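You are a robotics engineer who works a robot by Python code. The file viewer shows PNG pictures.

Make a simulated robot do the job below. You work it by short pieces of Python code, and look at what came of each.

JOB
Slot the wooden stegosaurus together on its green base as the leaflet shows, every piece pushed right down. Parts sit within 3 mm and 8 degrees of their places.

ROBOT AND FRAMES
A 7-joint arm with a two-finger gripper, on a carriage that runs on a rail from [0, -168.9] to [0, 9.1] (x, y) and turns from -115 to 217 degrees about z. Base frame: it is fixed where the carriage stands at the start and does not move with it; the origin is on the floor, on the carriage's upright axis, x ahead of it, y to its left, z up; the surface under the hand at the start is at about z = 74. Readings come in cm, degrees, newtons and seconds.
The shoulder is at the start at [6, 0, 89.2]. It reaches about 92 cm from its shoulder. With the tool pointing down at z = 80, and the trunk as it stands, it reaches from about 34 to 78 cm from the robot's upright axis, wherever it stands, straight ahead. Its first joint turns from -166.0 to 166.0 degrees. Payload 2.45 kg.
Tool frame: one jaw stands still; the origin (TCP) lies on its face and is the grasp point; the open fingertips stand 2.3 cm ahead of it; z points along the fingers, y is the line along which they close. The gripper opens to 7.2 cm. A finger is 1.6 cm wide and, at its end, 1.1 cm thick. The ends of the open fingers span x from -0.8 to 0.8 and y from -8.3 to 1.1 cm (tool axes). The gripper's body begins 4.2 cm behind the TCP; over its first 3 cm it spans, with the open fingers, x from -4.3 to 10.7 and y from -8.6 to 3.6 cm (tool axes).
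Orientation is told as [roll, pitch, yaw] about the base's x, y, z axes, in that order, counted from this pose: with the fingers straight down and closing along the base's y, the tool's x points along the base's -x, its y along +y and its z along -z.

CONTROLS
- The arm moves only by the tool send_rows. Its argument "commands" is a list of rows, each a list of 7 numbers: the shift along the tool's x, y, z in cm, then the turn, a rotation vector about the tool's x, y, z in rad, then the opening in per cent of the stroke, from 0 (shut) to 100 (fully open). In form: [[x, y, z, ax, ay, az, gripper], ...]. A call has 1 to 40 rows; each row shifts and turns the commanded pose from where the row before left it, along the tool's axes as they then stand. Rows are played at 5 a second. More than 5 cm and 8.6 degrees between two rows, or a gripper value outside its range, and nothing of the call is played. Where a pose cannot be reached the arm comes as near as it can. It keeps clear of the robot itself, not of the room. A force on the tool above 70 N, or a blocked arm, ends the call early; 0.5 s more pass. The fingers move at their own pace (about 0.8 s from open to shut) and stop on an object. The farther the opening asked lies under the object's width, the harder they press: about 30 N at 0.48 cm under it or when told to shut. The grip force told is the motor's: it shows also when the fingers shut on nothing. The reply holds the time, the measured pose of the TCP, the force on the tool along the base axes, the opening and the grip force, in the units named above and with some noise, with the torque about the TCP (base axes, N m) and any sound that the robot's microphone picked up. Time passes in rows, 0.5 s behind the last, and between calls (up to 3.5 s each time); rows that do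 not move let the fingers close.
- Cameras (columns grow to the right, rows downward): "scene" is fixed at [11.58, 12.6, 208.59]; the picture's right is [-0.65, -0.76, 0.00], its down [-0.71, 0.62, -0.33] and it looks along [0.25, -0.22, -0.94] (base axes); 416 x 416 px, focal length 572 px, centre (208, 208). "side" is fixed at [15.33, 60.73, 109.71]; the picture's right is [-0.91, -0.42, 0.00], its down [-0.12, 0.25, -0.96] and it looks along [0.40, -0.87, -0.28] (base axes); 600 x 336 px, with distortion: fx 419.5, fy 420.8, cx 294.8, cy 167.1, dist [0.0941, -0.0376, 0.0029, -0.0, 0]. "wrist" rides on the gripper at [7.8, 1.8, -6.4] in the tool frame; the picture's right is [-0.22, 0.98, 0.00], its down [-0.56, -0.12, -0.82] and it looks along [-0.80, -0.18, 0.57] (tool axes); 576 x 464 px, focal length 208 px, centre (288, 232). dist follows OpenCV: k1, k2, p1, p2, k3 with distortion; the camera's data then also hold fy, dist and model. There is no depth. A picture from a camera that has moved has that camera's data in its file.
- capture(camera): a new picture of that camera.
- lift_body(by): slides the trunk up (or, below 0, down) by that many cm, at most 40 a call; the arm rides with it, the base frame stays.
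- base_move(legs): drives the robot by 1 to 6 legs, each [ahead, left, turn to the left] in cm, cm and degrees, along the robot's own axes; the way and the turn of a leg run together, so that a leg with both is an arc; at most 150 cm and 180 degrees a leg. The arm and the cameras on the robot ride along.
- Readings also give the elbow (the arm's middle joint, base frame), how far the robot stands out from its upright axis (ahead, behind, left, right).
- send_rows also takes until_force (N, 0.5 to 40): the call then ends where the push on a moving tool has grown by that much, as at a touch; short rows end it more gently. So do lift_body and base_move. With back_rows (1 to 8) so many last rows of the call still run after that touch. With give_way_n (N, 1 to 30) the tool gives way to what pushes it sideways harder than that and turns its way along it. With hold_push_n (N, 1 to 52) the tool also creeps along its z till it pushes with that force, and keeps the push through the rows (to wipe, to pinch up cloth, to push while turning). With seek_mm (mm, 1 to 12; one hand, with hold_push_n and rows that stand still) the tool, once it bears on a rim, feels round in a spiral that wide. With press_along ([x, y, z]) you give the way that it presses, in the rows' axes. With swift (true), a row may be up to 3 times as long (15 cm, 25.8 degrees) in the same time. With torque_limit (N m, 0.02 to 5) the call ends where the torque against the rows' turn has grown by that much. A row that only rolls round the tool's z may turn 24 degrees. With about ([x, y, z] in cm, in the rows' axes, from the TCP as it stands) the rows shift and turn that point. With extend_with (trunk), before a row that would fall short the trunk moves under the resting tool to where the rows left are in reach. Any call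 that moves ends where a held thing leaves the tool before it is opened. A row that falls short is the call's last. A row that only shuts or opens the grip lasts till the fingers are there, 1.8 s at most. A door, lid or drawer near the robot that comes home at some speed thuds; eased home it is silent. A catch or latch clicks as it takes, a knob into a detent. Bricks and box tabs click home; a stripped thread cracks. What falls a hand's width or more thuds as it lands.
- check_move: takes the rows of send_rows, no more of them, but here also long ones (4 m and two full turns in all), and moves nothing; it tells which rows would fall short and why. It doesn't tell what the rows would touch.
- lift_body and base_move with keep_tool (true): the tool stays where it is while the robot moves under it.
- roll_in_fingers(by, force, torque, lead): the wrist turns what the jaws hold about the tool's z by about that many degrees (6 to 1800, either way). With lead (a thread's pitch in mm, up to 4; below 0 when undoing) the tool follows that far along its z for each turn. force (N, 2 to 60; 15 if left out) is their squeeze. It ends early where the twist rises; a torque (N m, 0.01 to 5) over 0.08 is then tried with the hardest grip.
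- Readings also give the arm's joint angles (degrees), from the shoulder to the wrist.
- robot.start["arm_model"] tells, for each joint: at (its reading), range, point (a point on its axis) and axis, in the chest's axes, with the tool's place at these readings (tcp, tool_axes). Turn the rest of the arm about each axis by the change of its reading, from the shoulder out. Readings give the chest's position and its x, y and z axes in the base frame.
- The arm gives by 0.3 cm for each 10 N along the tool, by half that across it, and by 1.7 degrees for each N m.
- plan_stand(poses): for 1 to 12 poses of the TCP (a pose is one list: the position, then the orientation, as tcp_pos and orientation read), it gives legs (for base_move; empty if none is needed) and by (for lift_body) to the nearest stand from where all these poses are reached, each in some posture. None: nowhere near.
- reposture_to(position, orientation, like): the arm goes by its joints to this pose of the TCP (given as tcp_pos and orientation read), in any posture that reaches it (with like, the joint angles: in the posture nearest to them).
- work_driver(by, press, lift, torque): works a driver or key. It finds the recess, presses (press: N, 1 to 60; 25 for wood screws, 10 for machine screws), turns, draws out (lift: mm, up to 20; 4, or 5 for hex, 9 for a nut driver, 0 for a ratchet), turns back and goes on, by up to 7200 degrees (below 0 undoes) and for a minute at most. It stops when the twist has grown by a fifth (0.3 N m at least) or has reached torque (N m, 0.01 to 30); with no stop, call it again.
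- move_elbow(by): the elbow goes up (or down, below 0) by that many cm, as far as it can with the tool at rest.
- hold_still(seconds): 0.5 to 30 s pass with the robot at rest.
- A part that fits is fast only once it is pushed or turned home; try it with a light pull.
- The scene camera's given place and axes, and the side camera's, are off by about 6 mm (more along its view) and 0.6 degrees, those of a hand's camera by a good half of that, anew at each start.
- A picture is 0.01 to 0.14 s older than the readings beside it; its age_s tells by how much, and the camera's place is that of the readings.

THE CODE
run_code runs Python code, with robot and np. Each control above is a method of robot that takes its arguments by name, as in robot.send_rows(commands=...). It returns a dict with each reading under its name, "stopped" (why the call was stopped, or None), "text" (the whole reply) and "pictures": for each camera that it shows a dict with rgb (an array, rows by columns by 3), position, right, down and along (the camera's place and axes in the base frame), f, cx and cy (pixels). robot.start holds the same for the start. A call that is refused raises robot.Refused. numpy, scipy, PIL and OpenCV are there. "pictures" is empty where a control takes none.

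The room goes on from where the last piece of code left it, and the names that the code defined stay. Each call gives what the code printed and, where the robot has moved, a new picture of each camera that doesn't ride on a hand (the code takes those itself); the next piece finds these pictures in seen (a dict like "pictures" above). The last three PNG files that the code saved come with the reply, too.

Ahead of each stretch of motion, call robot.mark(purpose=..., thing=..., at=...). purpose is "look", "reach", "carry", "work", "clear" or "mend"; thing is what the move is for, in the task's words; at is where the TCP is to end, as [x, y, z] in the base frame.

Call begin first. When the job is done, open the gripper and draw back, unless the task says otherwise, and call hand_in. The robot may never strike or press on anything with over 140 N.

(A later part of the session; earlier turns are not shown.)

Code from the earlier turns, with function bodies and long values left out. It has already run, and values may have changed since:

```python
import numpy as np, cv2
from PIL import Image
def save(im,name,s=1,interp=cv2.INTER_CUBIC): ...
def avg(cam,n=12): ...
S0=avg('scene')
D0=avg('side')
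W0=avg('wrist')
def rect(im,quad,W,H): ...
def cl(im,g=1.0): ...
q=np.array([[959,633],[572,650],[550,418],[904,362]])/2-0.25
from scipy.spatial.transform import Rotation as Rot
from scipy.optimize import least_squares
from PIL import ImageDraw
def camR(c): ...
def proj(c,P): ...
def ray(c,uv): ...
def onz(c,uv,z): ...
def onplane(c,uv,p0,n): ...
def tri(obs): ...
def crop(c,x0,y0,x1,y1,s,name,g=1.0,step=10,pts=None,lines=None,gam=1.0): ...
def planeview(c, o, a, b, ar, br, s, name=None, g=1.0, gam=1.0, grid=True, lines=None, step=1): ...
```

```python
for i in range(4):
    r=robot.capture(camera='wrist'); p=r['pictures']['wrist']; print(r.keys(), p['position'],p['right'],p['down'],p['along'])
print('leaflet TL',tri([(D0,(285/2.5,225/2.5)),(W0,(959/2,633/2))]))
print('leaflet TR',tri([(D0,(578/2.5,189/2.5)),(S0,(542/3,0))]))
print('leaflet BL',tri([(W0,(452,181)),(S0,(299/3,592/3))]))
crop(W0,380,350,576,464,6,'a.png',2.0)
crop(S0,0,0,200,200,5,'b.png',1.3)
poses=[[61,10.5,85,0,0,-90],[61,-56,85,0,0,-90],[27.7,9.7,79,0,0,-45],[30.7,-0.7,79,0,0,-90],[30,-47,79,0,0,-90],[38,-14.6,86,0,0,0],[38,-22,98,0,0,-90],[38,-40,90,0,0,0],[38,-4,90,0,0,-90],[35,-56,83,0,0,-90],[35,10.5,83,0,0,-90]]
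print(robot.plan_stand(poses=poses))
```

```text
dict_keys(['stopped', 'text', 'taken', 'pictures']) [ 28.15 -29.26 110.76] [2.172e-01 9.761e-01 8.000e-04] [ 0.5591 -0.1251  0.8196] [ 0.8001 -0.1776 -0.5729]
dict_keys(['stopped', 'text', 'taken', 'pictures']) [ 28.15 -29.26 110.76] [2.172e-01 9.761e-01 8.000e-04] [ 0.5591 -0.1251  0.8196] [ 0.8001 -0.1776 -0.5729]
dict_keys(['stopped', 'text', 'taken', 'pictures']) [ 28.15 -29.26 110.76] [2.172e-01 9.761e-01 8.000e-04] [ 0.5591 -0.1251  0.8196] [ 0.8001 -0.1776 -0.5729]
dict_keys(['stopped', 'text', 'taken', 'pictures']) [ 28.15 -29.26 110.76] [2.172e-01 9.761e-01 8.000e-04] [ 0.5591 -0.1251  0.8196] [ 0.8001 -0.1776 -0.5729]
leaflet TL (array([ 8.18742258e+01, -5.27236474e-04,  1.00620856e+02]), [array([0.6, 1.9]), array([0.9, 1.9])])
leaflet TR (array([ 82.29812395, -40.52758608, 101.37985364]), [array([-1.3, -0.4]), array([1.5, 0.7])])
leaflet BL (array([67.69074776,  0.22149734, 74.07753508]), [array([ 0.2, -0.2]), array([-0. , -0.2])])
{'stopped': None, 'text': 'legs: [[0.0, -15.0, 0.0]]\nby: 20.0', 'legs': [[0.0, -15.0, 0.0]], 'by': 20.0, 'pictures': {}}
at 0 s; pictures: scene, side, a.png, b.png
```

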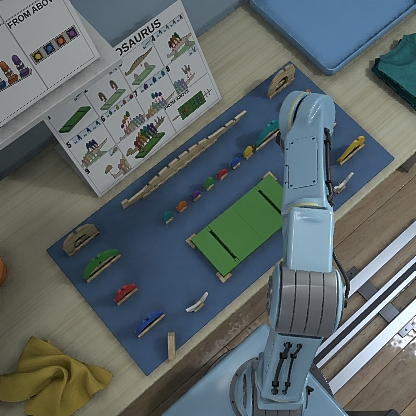

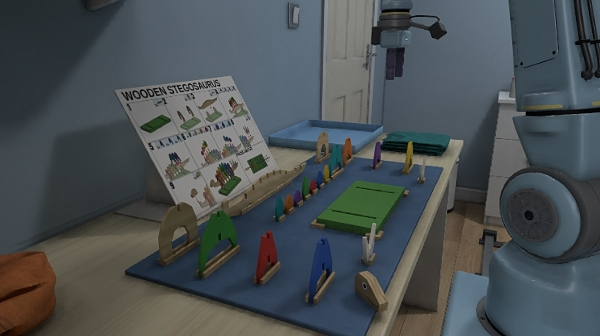

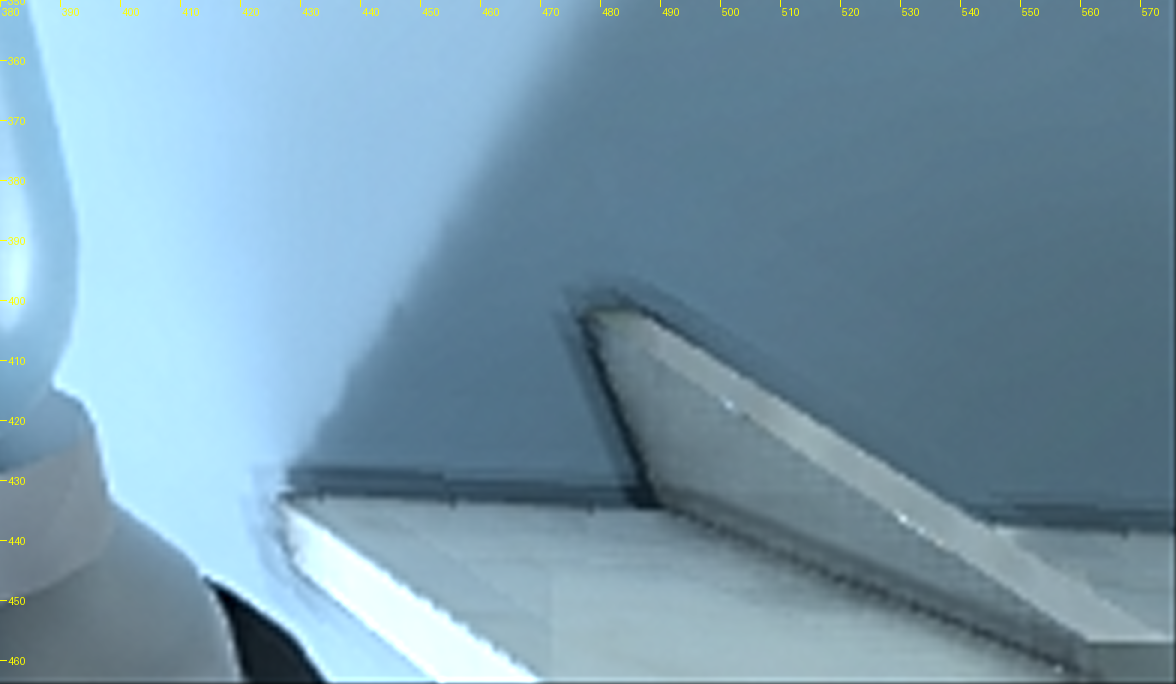

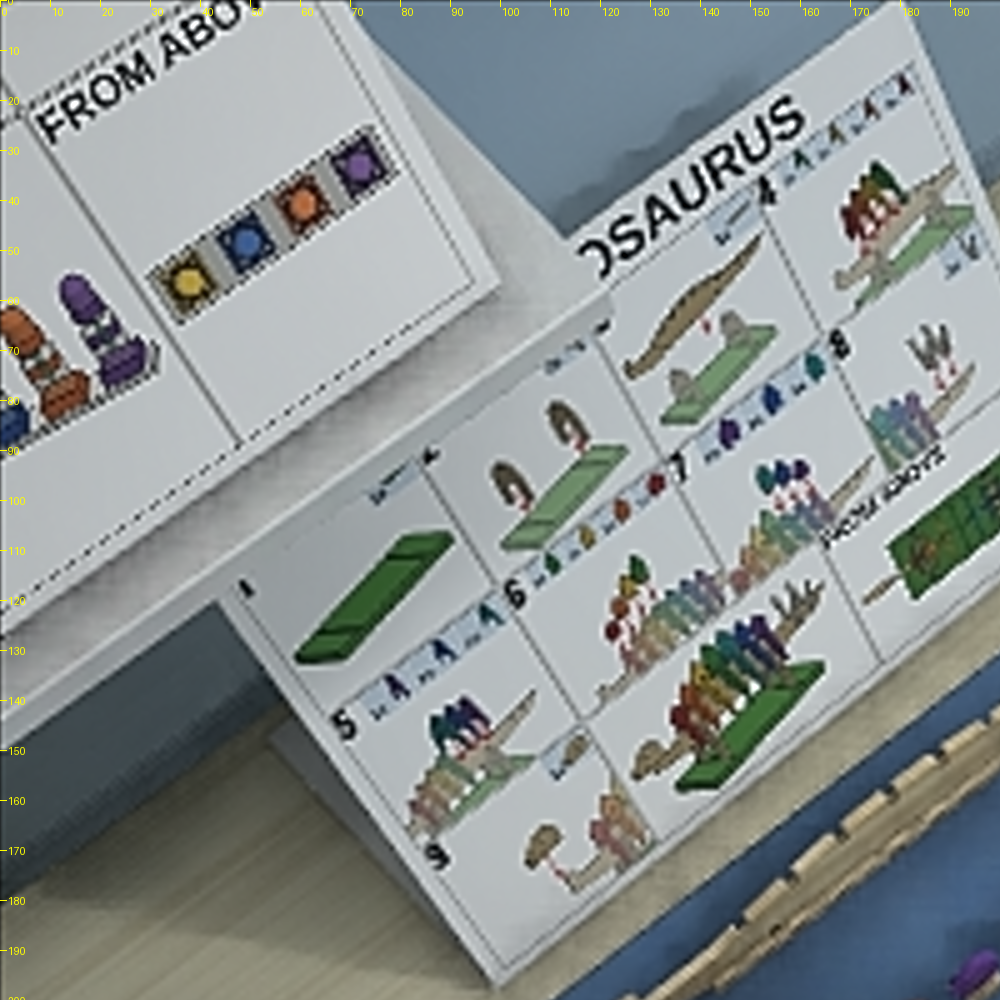

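```python
print(onz(S0,(200,24),74),onz(S0,(0,183),74))
for xw in (84,86,88,90):
    p=onplane(W0,(429,444),[xw,0,0],[1,0,0]); print(xw,p,onz(S0,(122,57),p[2]),onz(S0,(70,6),p[2]))
AM=robot.start['arm_model']
def fk(q,chest=np.array([0,0,89.26])):
    R=np.eye(3);t=np.zeros(3);pts=[]
    for i in range(7):
        a=np.array(AM['axis'][i]);p=np.array(AM['point'][i])
        pts.append(R@p+t+chest)
        Ri=Rot.from_rotvec(a/np.linalg.norm(a)*np.radians(q[i]-AM['at'][i])).as_matrix()
        t=t+R@(p-Ri@p);R=R@Ri
    return R@np.array(AM['tcp'])+t+chest, R@np.array(AM['tool_axes']).T, np.array(pts)
R0=np.diag([-1.,1,-1])
def Rori(o): return Rot.from_euler('xyz',o,degrees=True).as_matrix()@R0
def ik(p,o,q0,chest):
    Rt=Rori(o);rg=np.array(AM['range'])
    def f(q):
        pp,R,_=fk(q,chest);return np.r_[pp-p,30*Rot.from_matrix(R@Rt.T).as_rotvec(),0.0005*(q-q0)]
    s=least_squares(f,np.clip(q0,rg[:,0]+.1,rg[:,1]-.1),bounds=(rg[:,0],rg[:,1]));return s.x,np.linalg.norm(s.fun[:6])
np.set_printoptions(precision=3,suppress=True,linewidth=160)
for ch in ([0,-22,89.26],[0,-22,100],[0,-22,108]):
    print(ch)
    for P in poses:
        q0=np.array([np.degrees(np.arctan2(-(P[1]-ch[1]),P[0]-6)),20,0,90,0,70,-100.])
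        q0[6]=-100-q0[0]-P[5]+70
        q,e=ik(np.array(P[:3]),P[3:],q0,np.array(ch));print(P,np.round(q),round(e,2),np.round(fk(q,np.array(ch))[2][3]))
print(fk([0,0,0,0,0,0,0]))
```

```text
[ 90.93250045 -52.77351152  74.        ] [87.29004521 17.0619234  74.        ]
84 [ 84.         -16.16616146 120.37868009] [ 67.35307802 -14.931254   120.37868009] [ 82.54346675 -14.42371896 120.37868009]
86 [ 86.         -15.69726841 120.72312701] [ 67.13529571 -14.82375016 120.72312701] [ 82.26636912 -14.31819694 120.72312701]
88 [ 88.         -15.22837536 121.06757392] [ 66.9175134  -14.71624633 121.06757392] [ 81.9892715  -14.21267492 121.06757392]
90 [ 90.         -14.7594823  121.41202084] [ 66.6997311  -14.60874249 121.41202084] [ 81.71217388 -14.1071529  121.41202084]
[0, -22, 89.26]
[61, 10.5, 85, 0, 0, -90] [-35.  49.  -9.  67. -14.  77.  94.] 0.0 [ 33.  -4. 113.]
[61, -56, 85, 0, 0, -90] [ 27.  50.  -9.  64. -15.  79.  31.] 0.0 [ 35. -38. 112.]
[27.7, 9.7, 79, 0, 0, -45] [-63.  25.  -9. 129.   1.  31.  84.] 0.0 [ 16.  -4. 124.]
[30.7, -0.7, 79, 0, 0, -90] [-48.  20.  -9. 139.   2.  24. 116.] 0.0 [ 18.  -9. 126.]
[30, -47, 79, 0, 0, -90] [ 39.  22.  -9. 136.   2.  27.  28.] 0.0 [ 20. -34. 126.]
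[38, -14.6, 86, 0, 0, 0] [-18.  10.  -5. 135.  -9.  41.   1.] 0.0 [ 17. -19. 128.]
[38, -22, 98, 0, 0, -90] [  1.  -2.   1. 124. -19.  68.  71.] 0.0 [  8. -22. 130.]
[38, -40, 90, 0, 0, 0] [ 26.  11.  -4. 125. -13.  52. -44.] 0.0 [ 16. -27. 128.]
[38, -4, 90, 0, 0, -90] [-33.  11.  -4. 125. -13.  52. 104.] 0.0 [ 16. -16. 128.]
[35, -56, 83, 0, 0, -90] [ 43.  26.  -8. 115.  -6.  45.  23.] 0.0 [ 21. -37. 124.]
[35, 10.5, 83, 0, 0, -90] [-55.  25.  -8. 117.  -6.  44. 121.] 0.0 [ 18.  -5. 124.]
[0, -22, 100]
[61, 10.5, 85, 0, 0, -90] [-35.  56.  -9.  71.  -8.  62.  98.] 0.0 [ 36.  -2. 120.]
[61, -56, 85, 0, 0, -90] [27. 57. -9. 69. -8. 64. 35.] 0.0 [ 38. -39. 119.]
[27.7, 9.7, 79, 0, 0, -45] [-59.  40.  -4. 130.  13.  12.  82.] 0.0 [ 21.   3. 128.]
[30.7, -0.7, 79, 0, 0, -90] [-41.  38.  -0. 141.  15.   1. 115.] 0.0 [ 27.  -3. 129.]
[30, -47, 79, 0, 0, -90] [ 45.  39.  -2. 137.  14.   5.  27.] 0.0 [ 26. -42. 129.]
[38, -14.6, 86, 0, 0, 0] [-19.  26.  -7. 140.   9.  16.  -5.] 0.0 [ 26. -15. 135.]
[38, -22, 98, 0, 0, -90] [ -4.   8.  -4. 135. -10.  43.  78.] 0.0 [ 15. -22. 140.]
[38, -40, 90, 0, 0, 0] [ 22.  23.  -9. 132.   1.  30. -45.] 0.0 [ 24. -30. 136.]
[38, -4, 90, 0, 0, -90] [-37.  23.  -9. 132.   1.  30. 104.] 0.0 [ 22. -11. 136.]
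[35, -56, 83, 0, 0, -90] [ 43.  39.  -8. 118.   6.  28.  22.] 0.0 [ 26. -42. 129.]
[35, 10.5, 83, 0, 0, -90] [-54.  38.  -8. 120.   6.  26. 120.] 0.0 [ 23.   0. 130.]
[0, -22, 108]
[61, 10.5, 85, 0, 0, -90] [-35.  63.  -9.  71.  -4.  54. 100.] 0.0 [ 37.  -1. 123.]
[61, -56, 85, 0, 0, -90] [27. 64. -9. 68. -4. 56. 37.] 0.0 [ 40. -40. 122.]
[27.7, 9.7, 79, 0, 0, -45] [-56.  53.   0. 127.  15.  -0.  86.] 0.0 [ 26.   7. 130.]
[30.7, -0.7, 79, 0, 0, -90] [-38.  52.   3. 138.  15. -12. 121.] 0.0 [ 33.  -0. 130.]
[30, -47, 79, 0, 0, -90] [ 48.  52.   2. 134.  15.  -8.  32.] 0.0 [ 29. -47. 130.]
[38, -14.6, 86, 0, 0, 0] [-13.  40.   0. 140.  15.  -0.  -2.] 0.0 [ 34. -15. 137.]
[38, -22, 98, 0, 0, -90] [ -8.  19.  -9. 140.   2.  24.  75.] 0.0 [ 23. -20. 145.]
[38, -40, 90, 0, 0, 0] [ 25.  35.  -6. 133.  12.  14. -48.] 0.0 [ 30. -33. 139.]
[38, -4, 90, 0, 0, -90] [-34.  35.  -6. 133.  12.  14. 101.] 0.0 [ 28.  -8. 139.]
[35, -56, 83, 0, 0, -90] [ 46.  49.  -5. 117.  12.  17.  22.] 0.0 [ 29. -46. 132.]
[35, 10.5, 83, 0, 0, -90] [-52.  49.  -5. 119.  12.  15. 120.] 0.0 [ 27.   4. 132.]
(array([  5.994,   0.001, 180.413]), array([[ 1.,  0., -0.],
       [-0.,  1., -0.],
       [ 0.,  0.,  1.]]), array([[  6.   ,   0.   ,  72.42 ],
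       [  6.   ,   0.   ,  89.26 ],
       [  6.003,  -0.001, 101.437],
       [  9.831,  -0.002, 129.848],
       [  6.004,  -0.002, 140.222],
       [  6.003,  -0.001, 162.253],
       [  5.995,  -0.003, 169.253]]))
at 0 s; pictures: none, as the robot has not moved
```

```python
print({k:v for k,v in robot.start.items() if k not in('pictures','arm_model','text')})
VIEWS={'W0':W0}
robot.mark(purpose='reach',thing='leg piece (right)',at=[36,-53,104.4])
r=robot.base_move(legs=[[0,-22,0]])
print(r['text'])
W1=avg('wrist');VIEWS['W1']=W1
print({a:b for a,b in W1.items() if a!='rgb'})
crop(W1,0,0,576,280,2.7,'a.png',1.2,step=20)
```

```text
{'stopped': None, 'time': 0.0, 'tcp_pos': [36.05, -30.96, 104.35], 'orientation': [-0.1, 0.0, 0.0], 'ft_force': [-0.2, 0.7, -0.3], 'moment': [-0.01, 0.0, 0.0], 'gripper_width': 7.18, 'finger_force': 0.1, 'joint angles': [41.3, 10.3, -5.5, 97.0, -24.2, 86.4, -72.1], 'elbow': [13.94, -7.39, 128.47], 'trunk travel left (down, up)': [-37.5, 21.5], 'robot x, y, heading': [-0.04, 0.08, 0.1], 'stands out': [42.0, 22.8, 30.1, 189.9], 'chest position': [-0.0, -0.02, 89.26], 'chest axes': [[1.0, 0.0, 0.0], [0.0, 1.0, 0.0], [0.0, 0.0, 1.0]]}
time: 1.9
tcp_pos: [36.04, -52.94, 104.3]
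orientation: [-0.1, 0.0, 0.0]
ft_force: [0.0, -0.9, 0.8]
moment: [-0.01, 0.0, 0.01]
gripper_width: 7.18
finger_force: 0.1
joint angles: [41.3, 10.3, -5.5, 97.0, -24.2, 86.5, -72.1]
elbow: [13.98, -29.56, 128.76]
trunk travel left (down, up): [-37.5, 21.5]
robot x, y, heading: [0.22, -22.0, 0.0]
stands out: [42.0, 22.8, 52.0, 168.0]
chest position: [0.01, -21.89, 89.26]
chest axes: [[1.0, 0.0, 0.0], [0.0, 1.0, 0.0], [0.0, 0.0, 1.0]]
{'position': array([ 28.34, -51.14, 110.66]), 'right': array([0.216, 0.976, 0.001]), 'down': array([ 0.561, -0.125,  0.818]), 'along': array([ 0.799, -0.177, -0.575]), 'f': 208.5, 'cx': 288.0, 'cy': 232.0, 'age_s': 0.046}
at 2 s; pictures: scene, side, a.png
```

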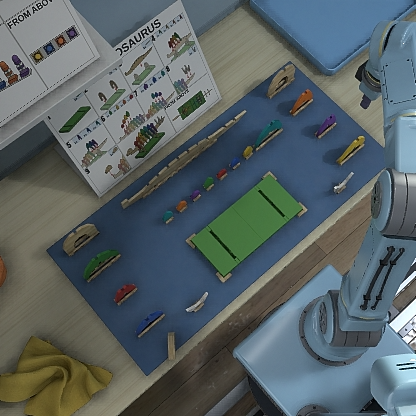

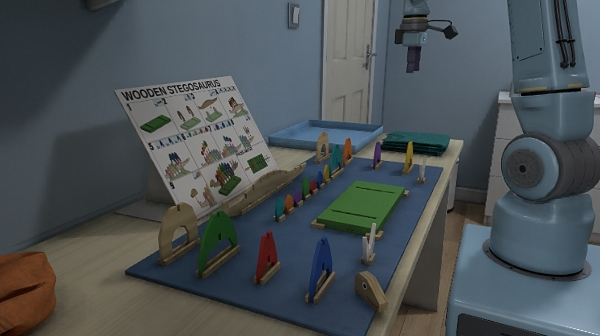

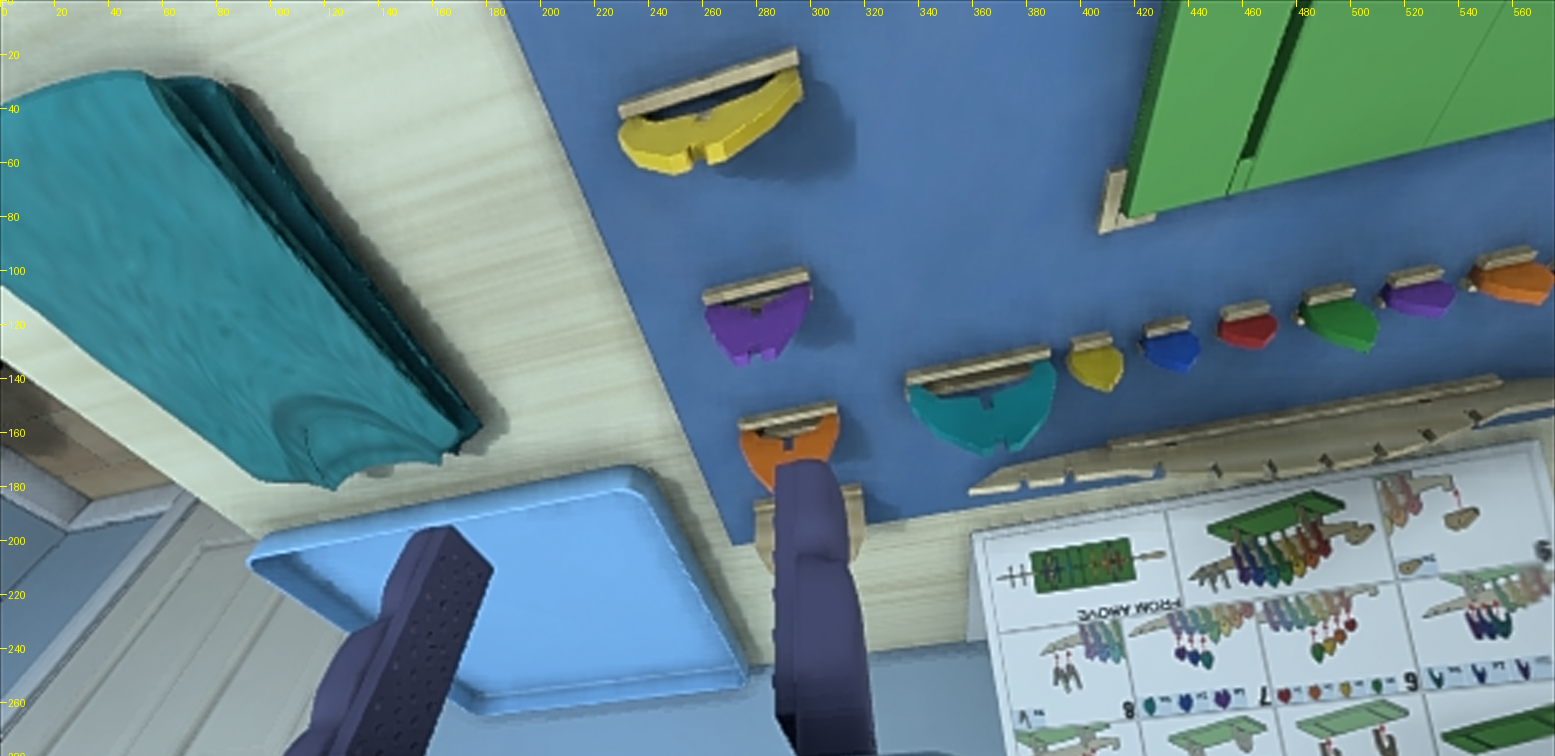

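```python
S1=avg('scene');D1=avg('side')
def stack(Is,name,horiz=True):
    if horiz:
        W=sum(i.width for i in Is);H=max(i.height for i in Is);O=Image.new('RGB',(W,H));x=0
        for i in Is:O.paste(i,(x,0));x+=i.width
    else:
        W=max(i.width for i in Is);H=sum(i.height for i in Is);O=Image.new('RGB',(W,H));y=0
        for i in Is:O.paste(i,(0,y));y+=i.height
    if name:O.save(name)
    return O
def face(c,x,y0,y1,z0,z1,s,g=1.3,**k): return planeview(c,[x,0,0],[0,-1,0],[0,0,1],(-y0,-y1),(z0,z1),s,None,g,**k)
stack([face(c,60.9,-1,-44,73,83,36) for c in (W0,W1,S1)],'a.png',False)
stack([face(W0,60.9,-49,-62,73,87,40),face(W0,60.9,17,4,73,87,40),face(D1,61.5,16,3,73,87,40,g=1.8)],'b.png')
planeview(S1,[0,0,74.6],[0,-1,0],[1,0,0],(-20,65),(24,68),18,'c.png',1.4,step=5);
```

```text
at 2 s; pictures: a.png, b.png, c.png
```

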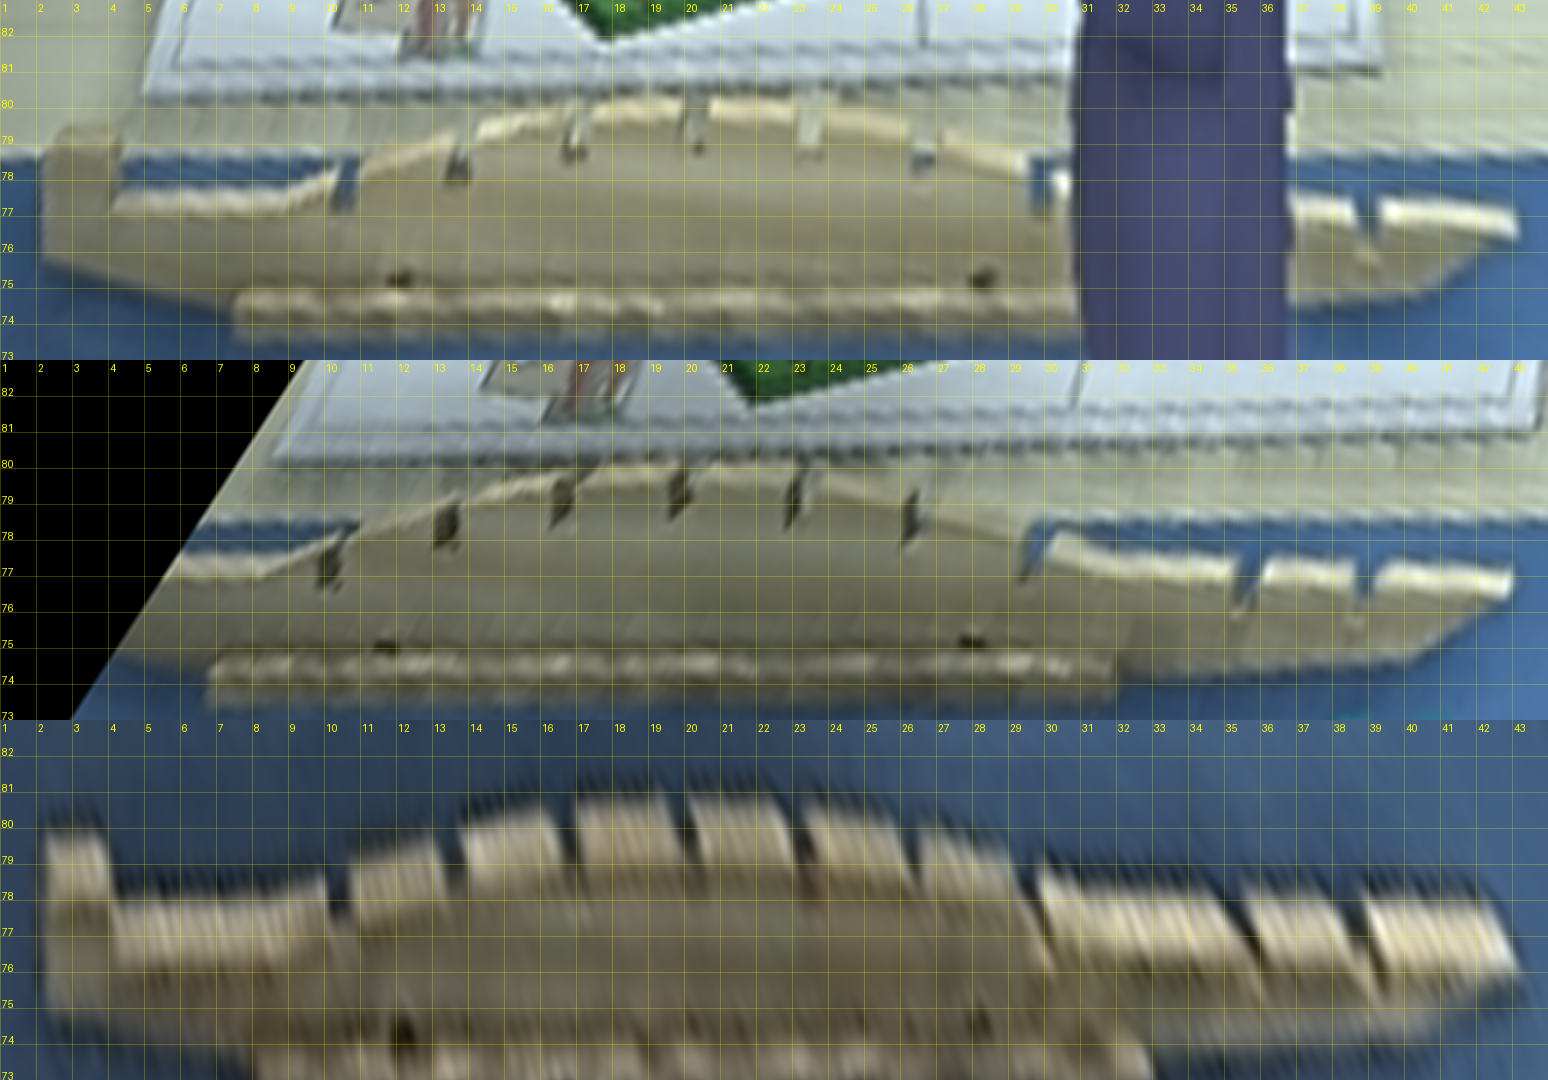

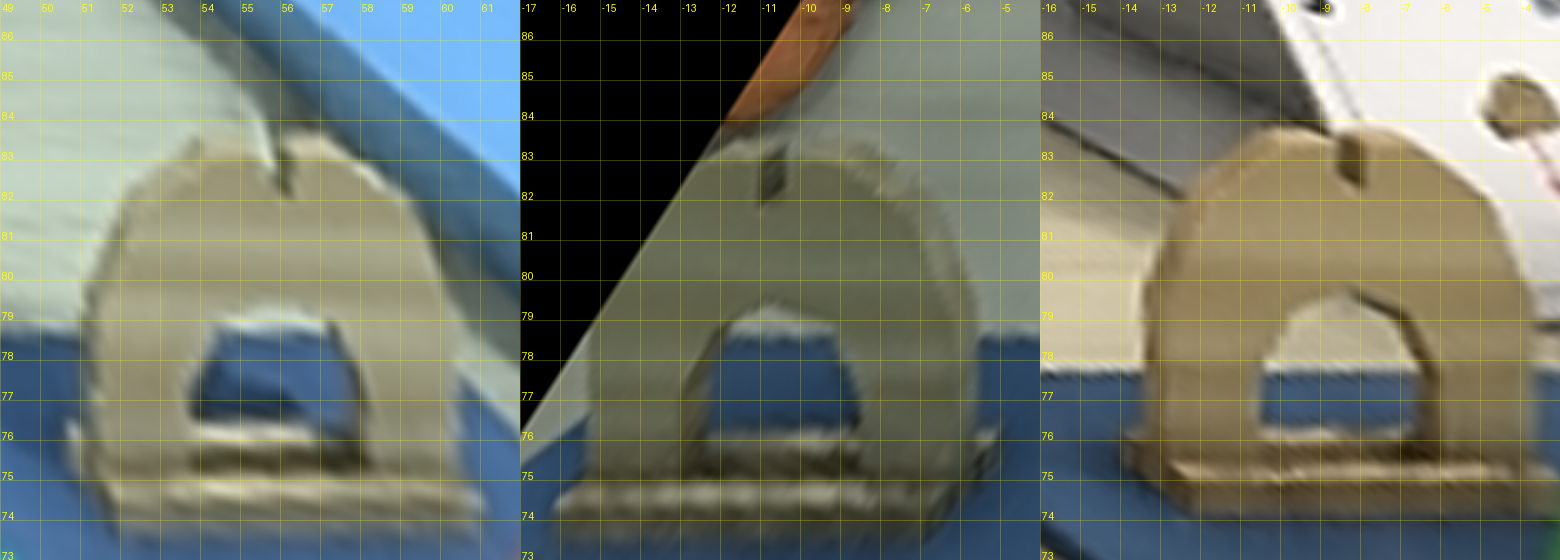

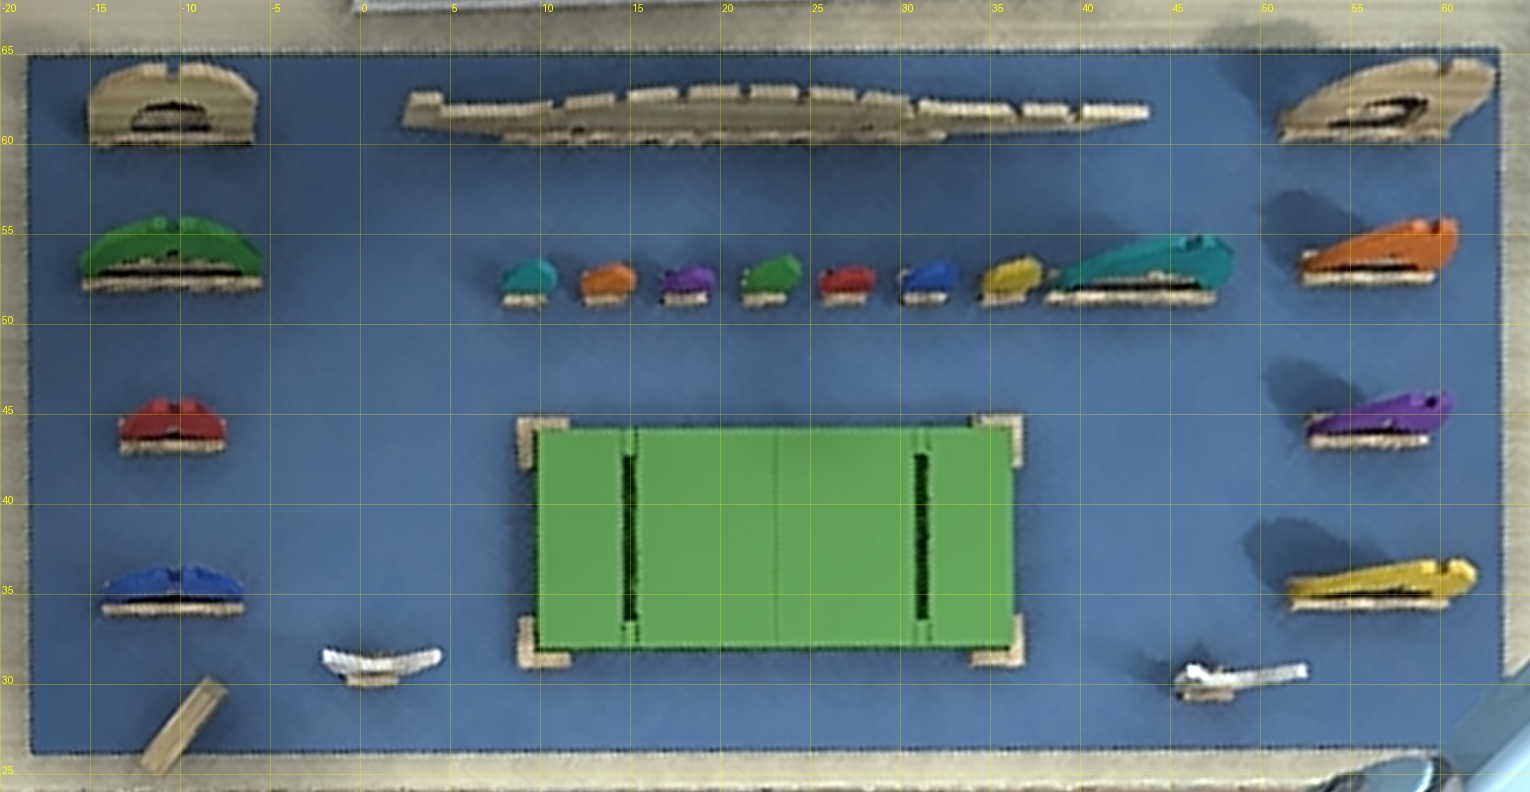

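```python
from scipy.spatial.transform import Slerp
def Ryaw(y): return Rori([0,0,y])
LOG=[]
ST={'p':np.array([36.05,-52.93,104.33]),'R':Ryaw(0),'g':100.0}
def gpct(cm): return float(np.clip(cm/7.2*100,0,100))
def rows_from(poses,start=None):
    p,R=(ST['p'],ST['R']) if start is None else start
    rows=[]
    for (q,Q,g) in poses:
        rows.append(list(map(float,np.r_[R.T@(q-p),Rot.from_matrix(R.T@Q).as_rotvec(),g])));p,R=q,Q
    return rows
def plan(wps,v=4.0,w=7.5,blend=2.0,acc=1.3):
    # wps: (pos, R or yaw or None, grip% or None[, blend]) ; returns poses, one a row
    P=[ST['p'].copy()];Rs=[ST['R'].copy()];G=[ST['g']];B=[0]
    for wp in wps:
        p,R,g=wp[:3]
        P.append(np.array(p,float));Rs.append(Rs[-1] if R is None else (Ryaw(R) if np.isscalar(R) else R));G.append(G[-1] if g is None else g);B.append(wp[3] if len(wp)>3 else blend)
    rv=[np.zeros(3)]
    for i in range(1,len(P)): rv.append(Rot.from_matrix(Rs[i]@Rs[0].T).as_rotvec())
    X=np.array([np.r_[P[i],rv[i],G[i]] for i in range(len(P))])
    def dist(a,b): return max(np.linalg.norm(a[:3]-b[:3]),np.degrees(np.linalg.norm(a[3:6]-b[3:6]))*v/w,1e-6)
    pts=[X[0]]
    for i in range(1,len(X)-1):
        d0=dist(X[i-1],X[i]);d1=dist(X[i],X[i+1])
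        a=X[i]+(X[i-1]-X[i])*min(B[i]/d0,0.5 if i>1 else 0.9);b=X[i]+(X[i+1]-X[i])*min(B[i]/d1,0.5 if i<len(X)-2 else 0.9)
        for t in np.linspace(0,1,12): pts.append((1-t)**2*a+2*t*(1-t)*X[i]+t*t*b)
    pts.append(X[-1]);pts=np.array(pts)
    s=np.r_[0,np.cumsum([dist(pts[i],pts[i+1]) for i in range(len(pts)-1)])];L=s[-1]
    n=1
    while True:
        k=np.arange(n);st=np.minimum(v,acc*np.minimum(k+0.6,n-k-0.4))
        if st.sum()>=L:break
        n+=1
    ss=np.cumsum(st)/st.sum()*L
    Y=np.stack([np.interp(ss,s,pts[:,j]) for j in range(7)],1)
    return [(y[:3],Rot.from_rotvec(y[3:6]).as_matrix()@Rs[0],float(np.clip(y[6],0,100))) for y in Y]
def brief(r):
    print('t',r['time'],'tcp',r['tcp_pos'],r['orientation'],'F',r['ft_force'],'M',r['moment'],'w',r['gripper_width'],r['finger_force'],'q',r['joint angles'],'stop',r['stopped'])
    ex=[l for l in r['text'].split('\n') if l.split(':')[0] not in ('time','tcp_pos','orientation','ft_force','moment','gripper_width','finger_force','joint angles','elbow','trunk travel left (down, up)','robot x, y, heading','stands out','chest position','chest axes')]
    if ex: print('   ',ex)
def play(poses,**k):
    rows=rows_from(poses);assert len(rows)<=40,len(rows)
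    r=robot.send_rows(commands=rows,**k)
    ST['p'],ST['R'],ST['g']=poses[-1][0].copy(),poses[-1][1].copy(),poses[-1][2]
    if r['stopped']:
        ST['p']=np.array(r['tcp_pos']);ST['R']=Rori(r['orientation'])
    ST['r']=r
    LOG.append(({a:b for a,b in r.items() if a!='pictures'},ST['p'].copy(),ST['R'].copy()))
    brief(r);print('   cmd',ST['p'],'rows',len(rows),'chest',r['chest position']);return r
def go(wps,check=True,send={},**k):
    poses=plan(wps,**k)
    if check:
        c=robot.check_move(commands=rows_from(poses))
        if 'short' in c['text'] and 'no row' not in c['text'].lower(): print('CHECK:',c['text'])
    return play(poses,**send)
def look(name,n=10):
    c=avg('wrist',n);c['read']={a:b for a,b in ST['r'].items() if a!='pictures'};c['cmd']=(ST['p'].copy(),ST['R'].copy());VIEWS[name]=c;return c
W0['read']={a:b for a,b in robot.start.items() if a!='pictures'};W1['read']={a:b for a,b in r.items() if a!='pictures'}
ps=plan([([52,-54.5,96],-45,60)])
print(robot.check_move(commands=rows_from(ps))['text'])
robot.mark(purpose='reach',thing='leg piece (right)',at=[61.5,-55.8,83.3])
r=play(ps)
print(r['pictures'].keys())
W2=look('W2');print({a:b for a,b in W2.items() if a not in('rgb','read','cmd')})
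crop(W2,0,0,576,280,2.7,'a.png',1.2,step=20);
```

```text
every row is in reach
t 4.0 tcp [51.94, -54.39, 95.86] [-0.3, 0.4, -45.0] F [0.4, 0.0, 0.3] M [-0.01, 0.0, 0.03] w 4.34 0.1 q [28.5, 32.1, -10.8, 78.5, -18.2, 83.3, -18.7] stop None
    ["joints allow a turn about the tool's z of: [280.0, -170.0]"]
   cmd [ 52.  -54.5  96. ] rows 9 chest [0.02, -22.09, 89.17]
dict_keys([])
{'position': array([ 47.76, -47.7 , 102.36]), 'right': array([ 0.844,  0.536, -0.006]), 'down': array([ 0.314, -0.485,  0.817]), 'along': array([ 0.435, -0.691, -0.577]), 'f': 208.5, 'cx': 288.0, 'cy': 232.0, 'age_s': 0.038}
at 4 s; pictures: scene, side, a.png
```

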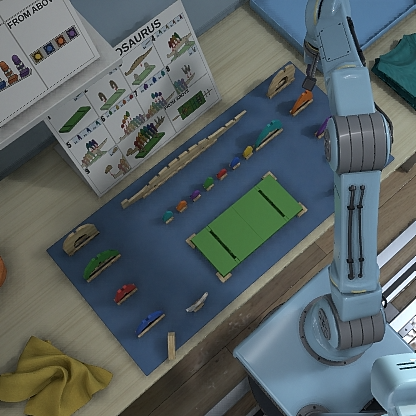

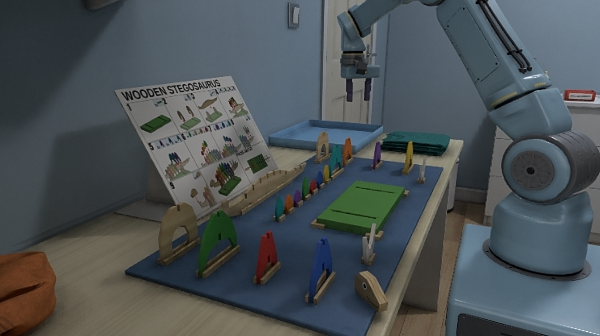

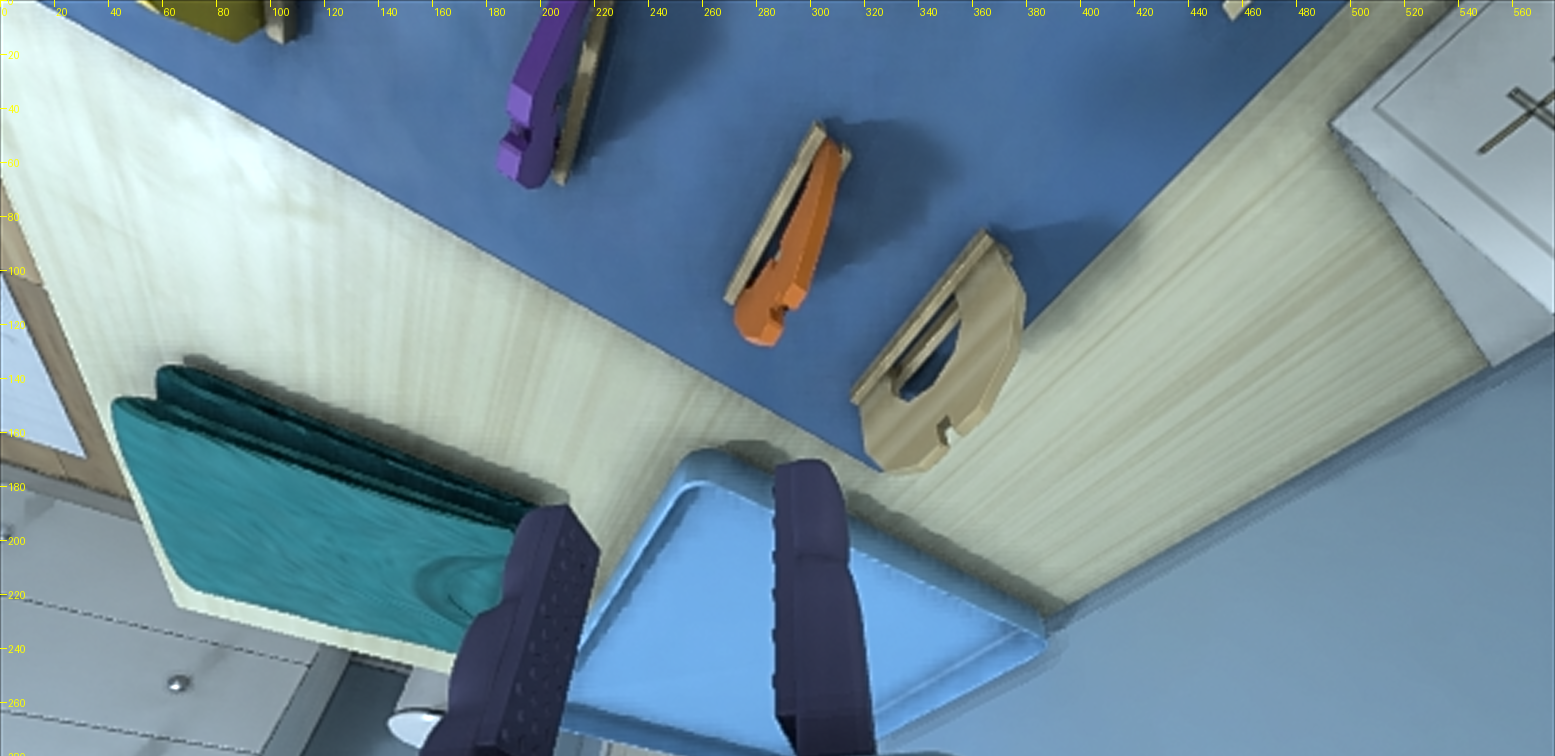

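```python
r=go([([61.9,-55.8,88.0],-90,gpct(2.4))])
W3=look('W3');print({a:b for a,b in W3.items() if a not in('rgb','read','cmd')})
crop(W3,0,0,576,280,2.7,'a.png',1.2,step=20);
crop(W3,220,50,380,240,6,'b.png',1.2,step=10);
```

```text
t 6.2 tcp [61.81, -55.77, 88.06] [0.1, 0.1, -89.9] F [-1.0, -0.6, 0.9] M [0.0, 0.01, 0.03] w 2.45 0.1 q [22.1, 50.4, -20.3, 59.4, -8.7, 86.3, 24.4] stop None
    ["joints allow a turn about the tool's z of: [220.0, -220.0]"]
   cmd [ 61.9 -55.8  88. ] rows 9 chest [0.01, -22.08, 89.17]
{'position': array([ 63.41, -47.91,  94.32]), 'right': array([ 0.976, -0.216,  0.003]), 'down': array([-0.127, -0.561,  0.818]), 'along': array([-0.175, -0.799, -0.575]), 'f': 208.5, 'cx': 288.0, 'cy': 232.0, 'age_s': 0.03}
at 6 s; pictures: scene, side, a.png, b.png
```

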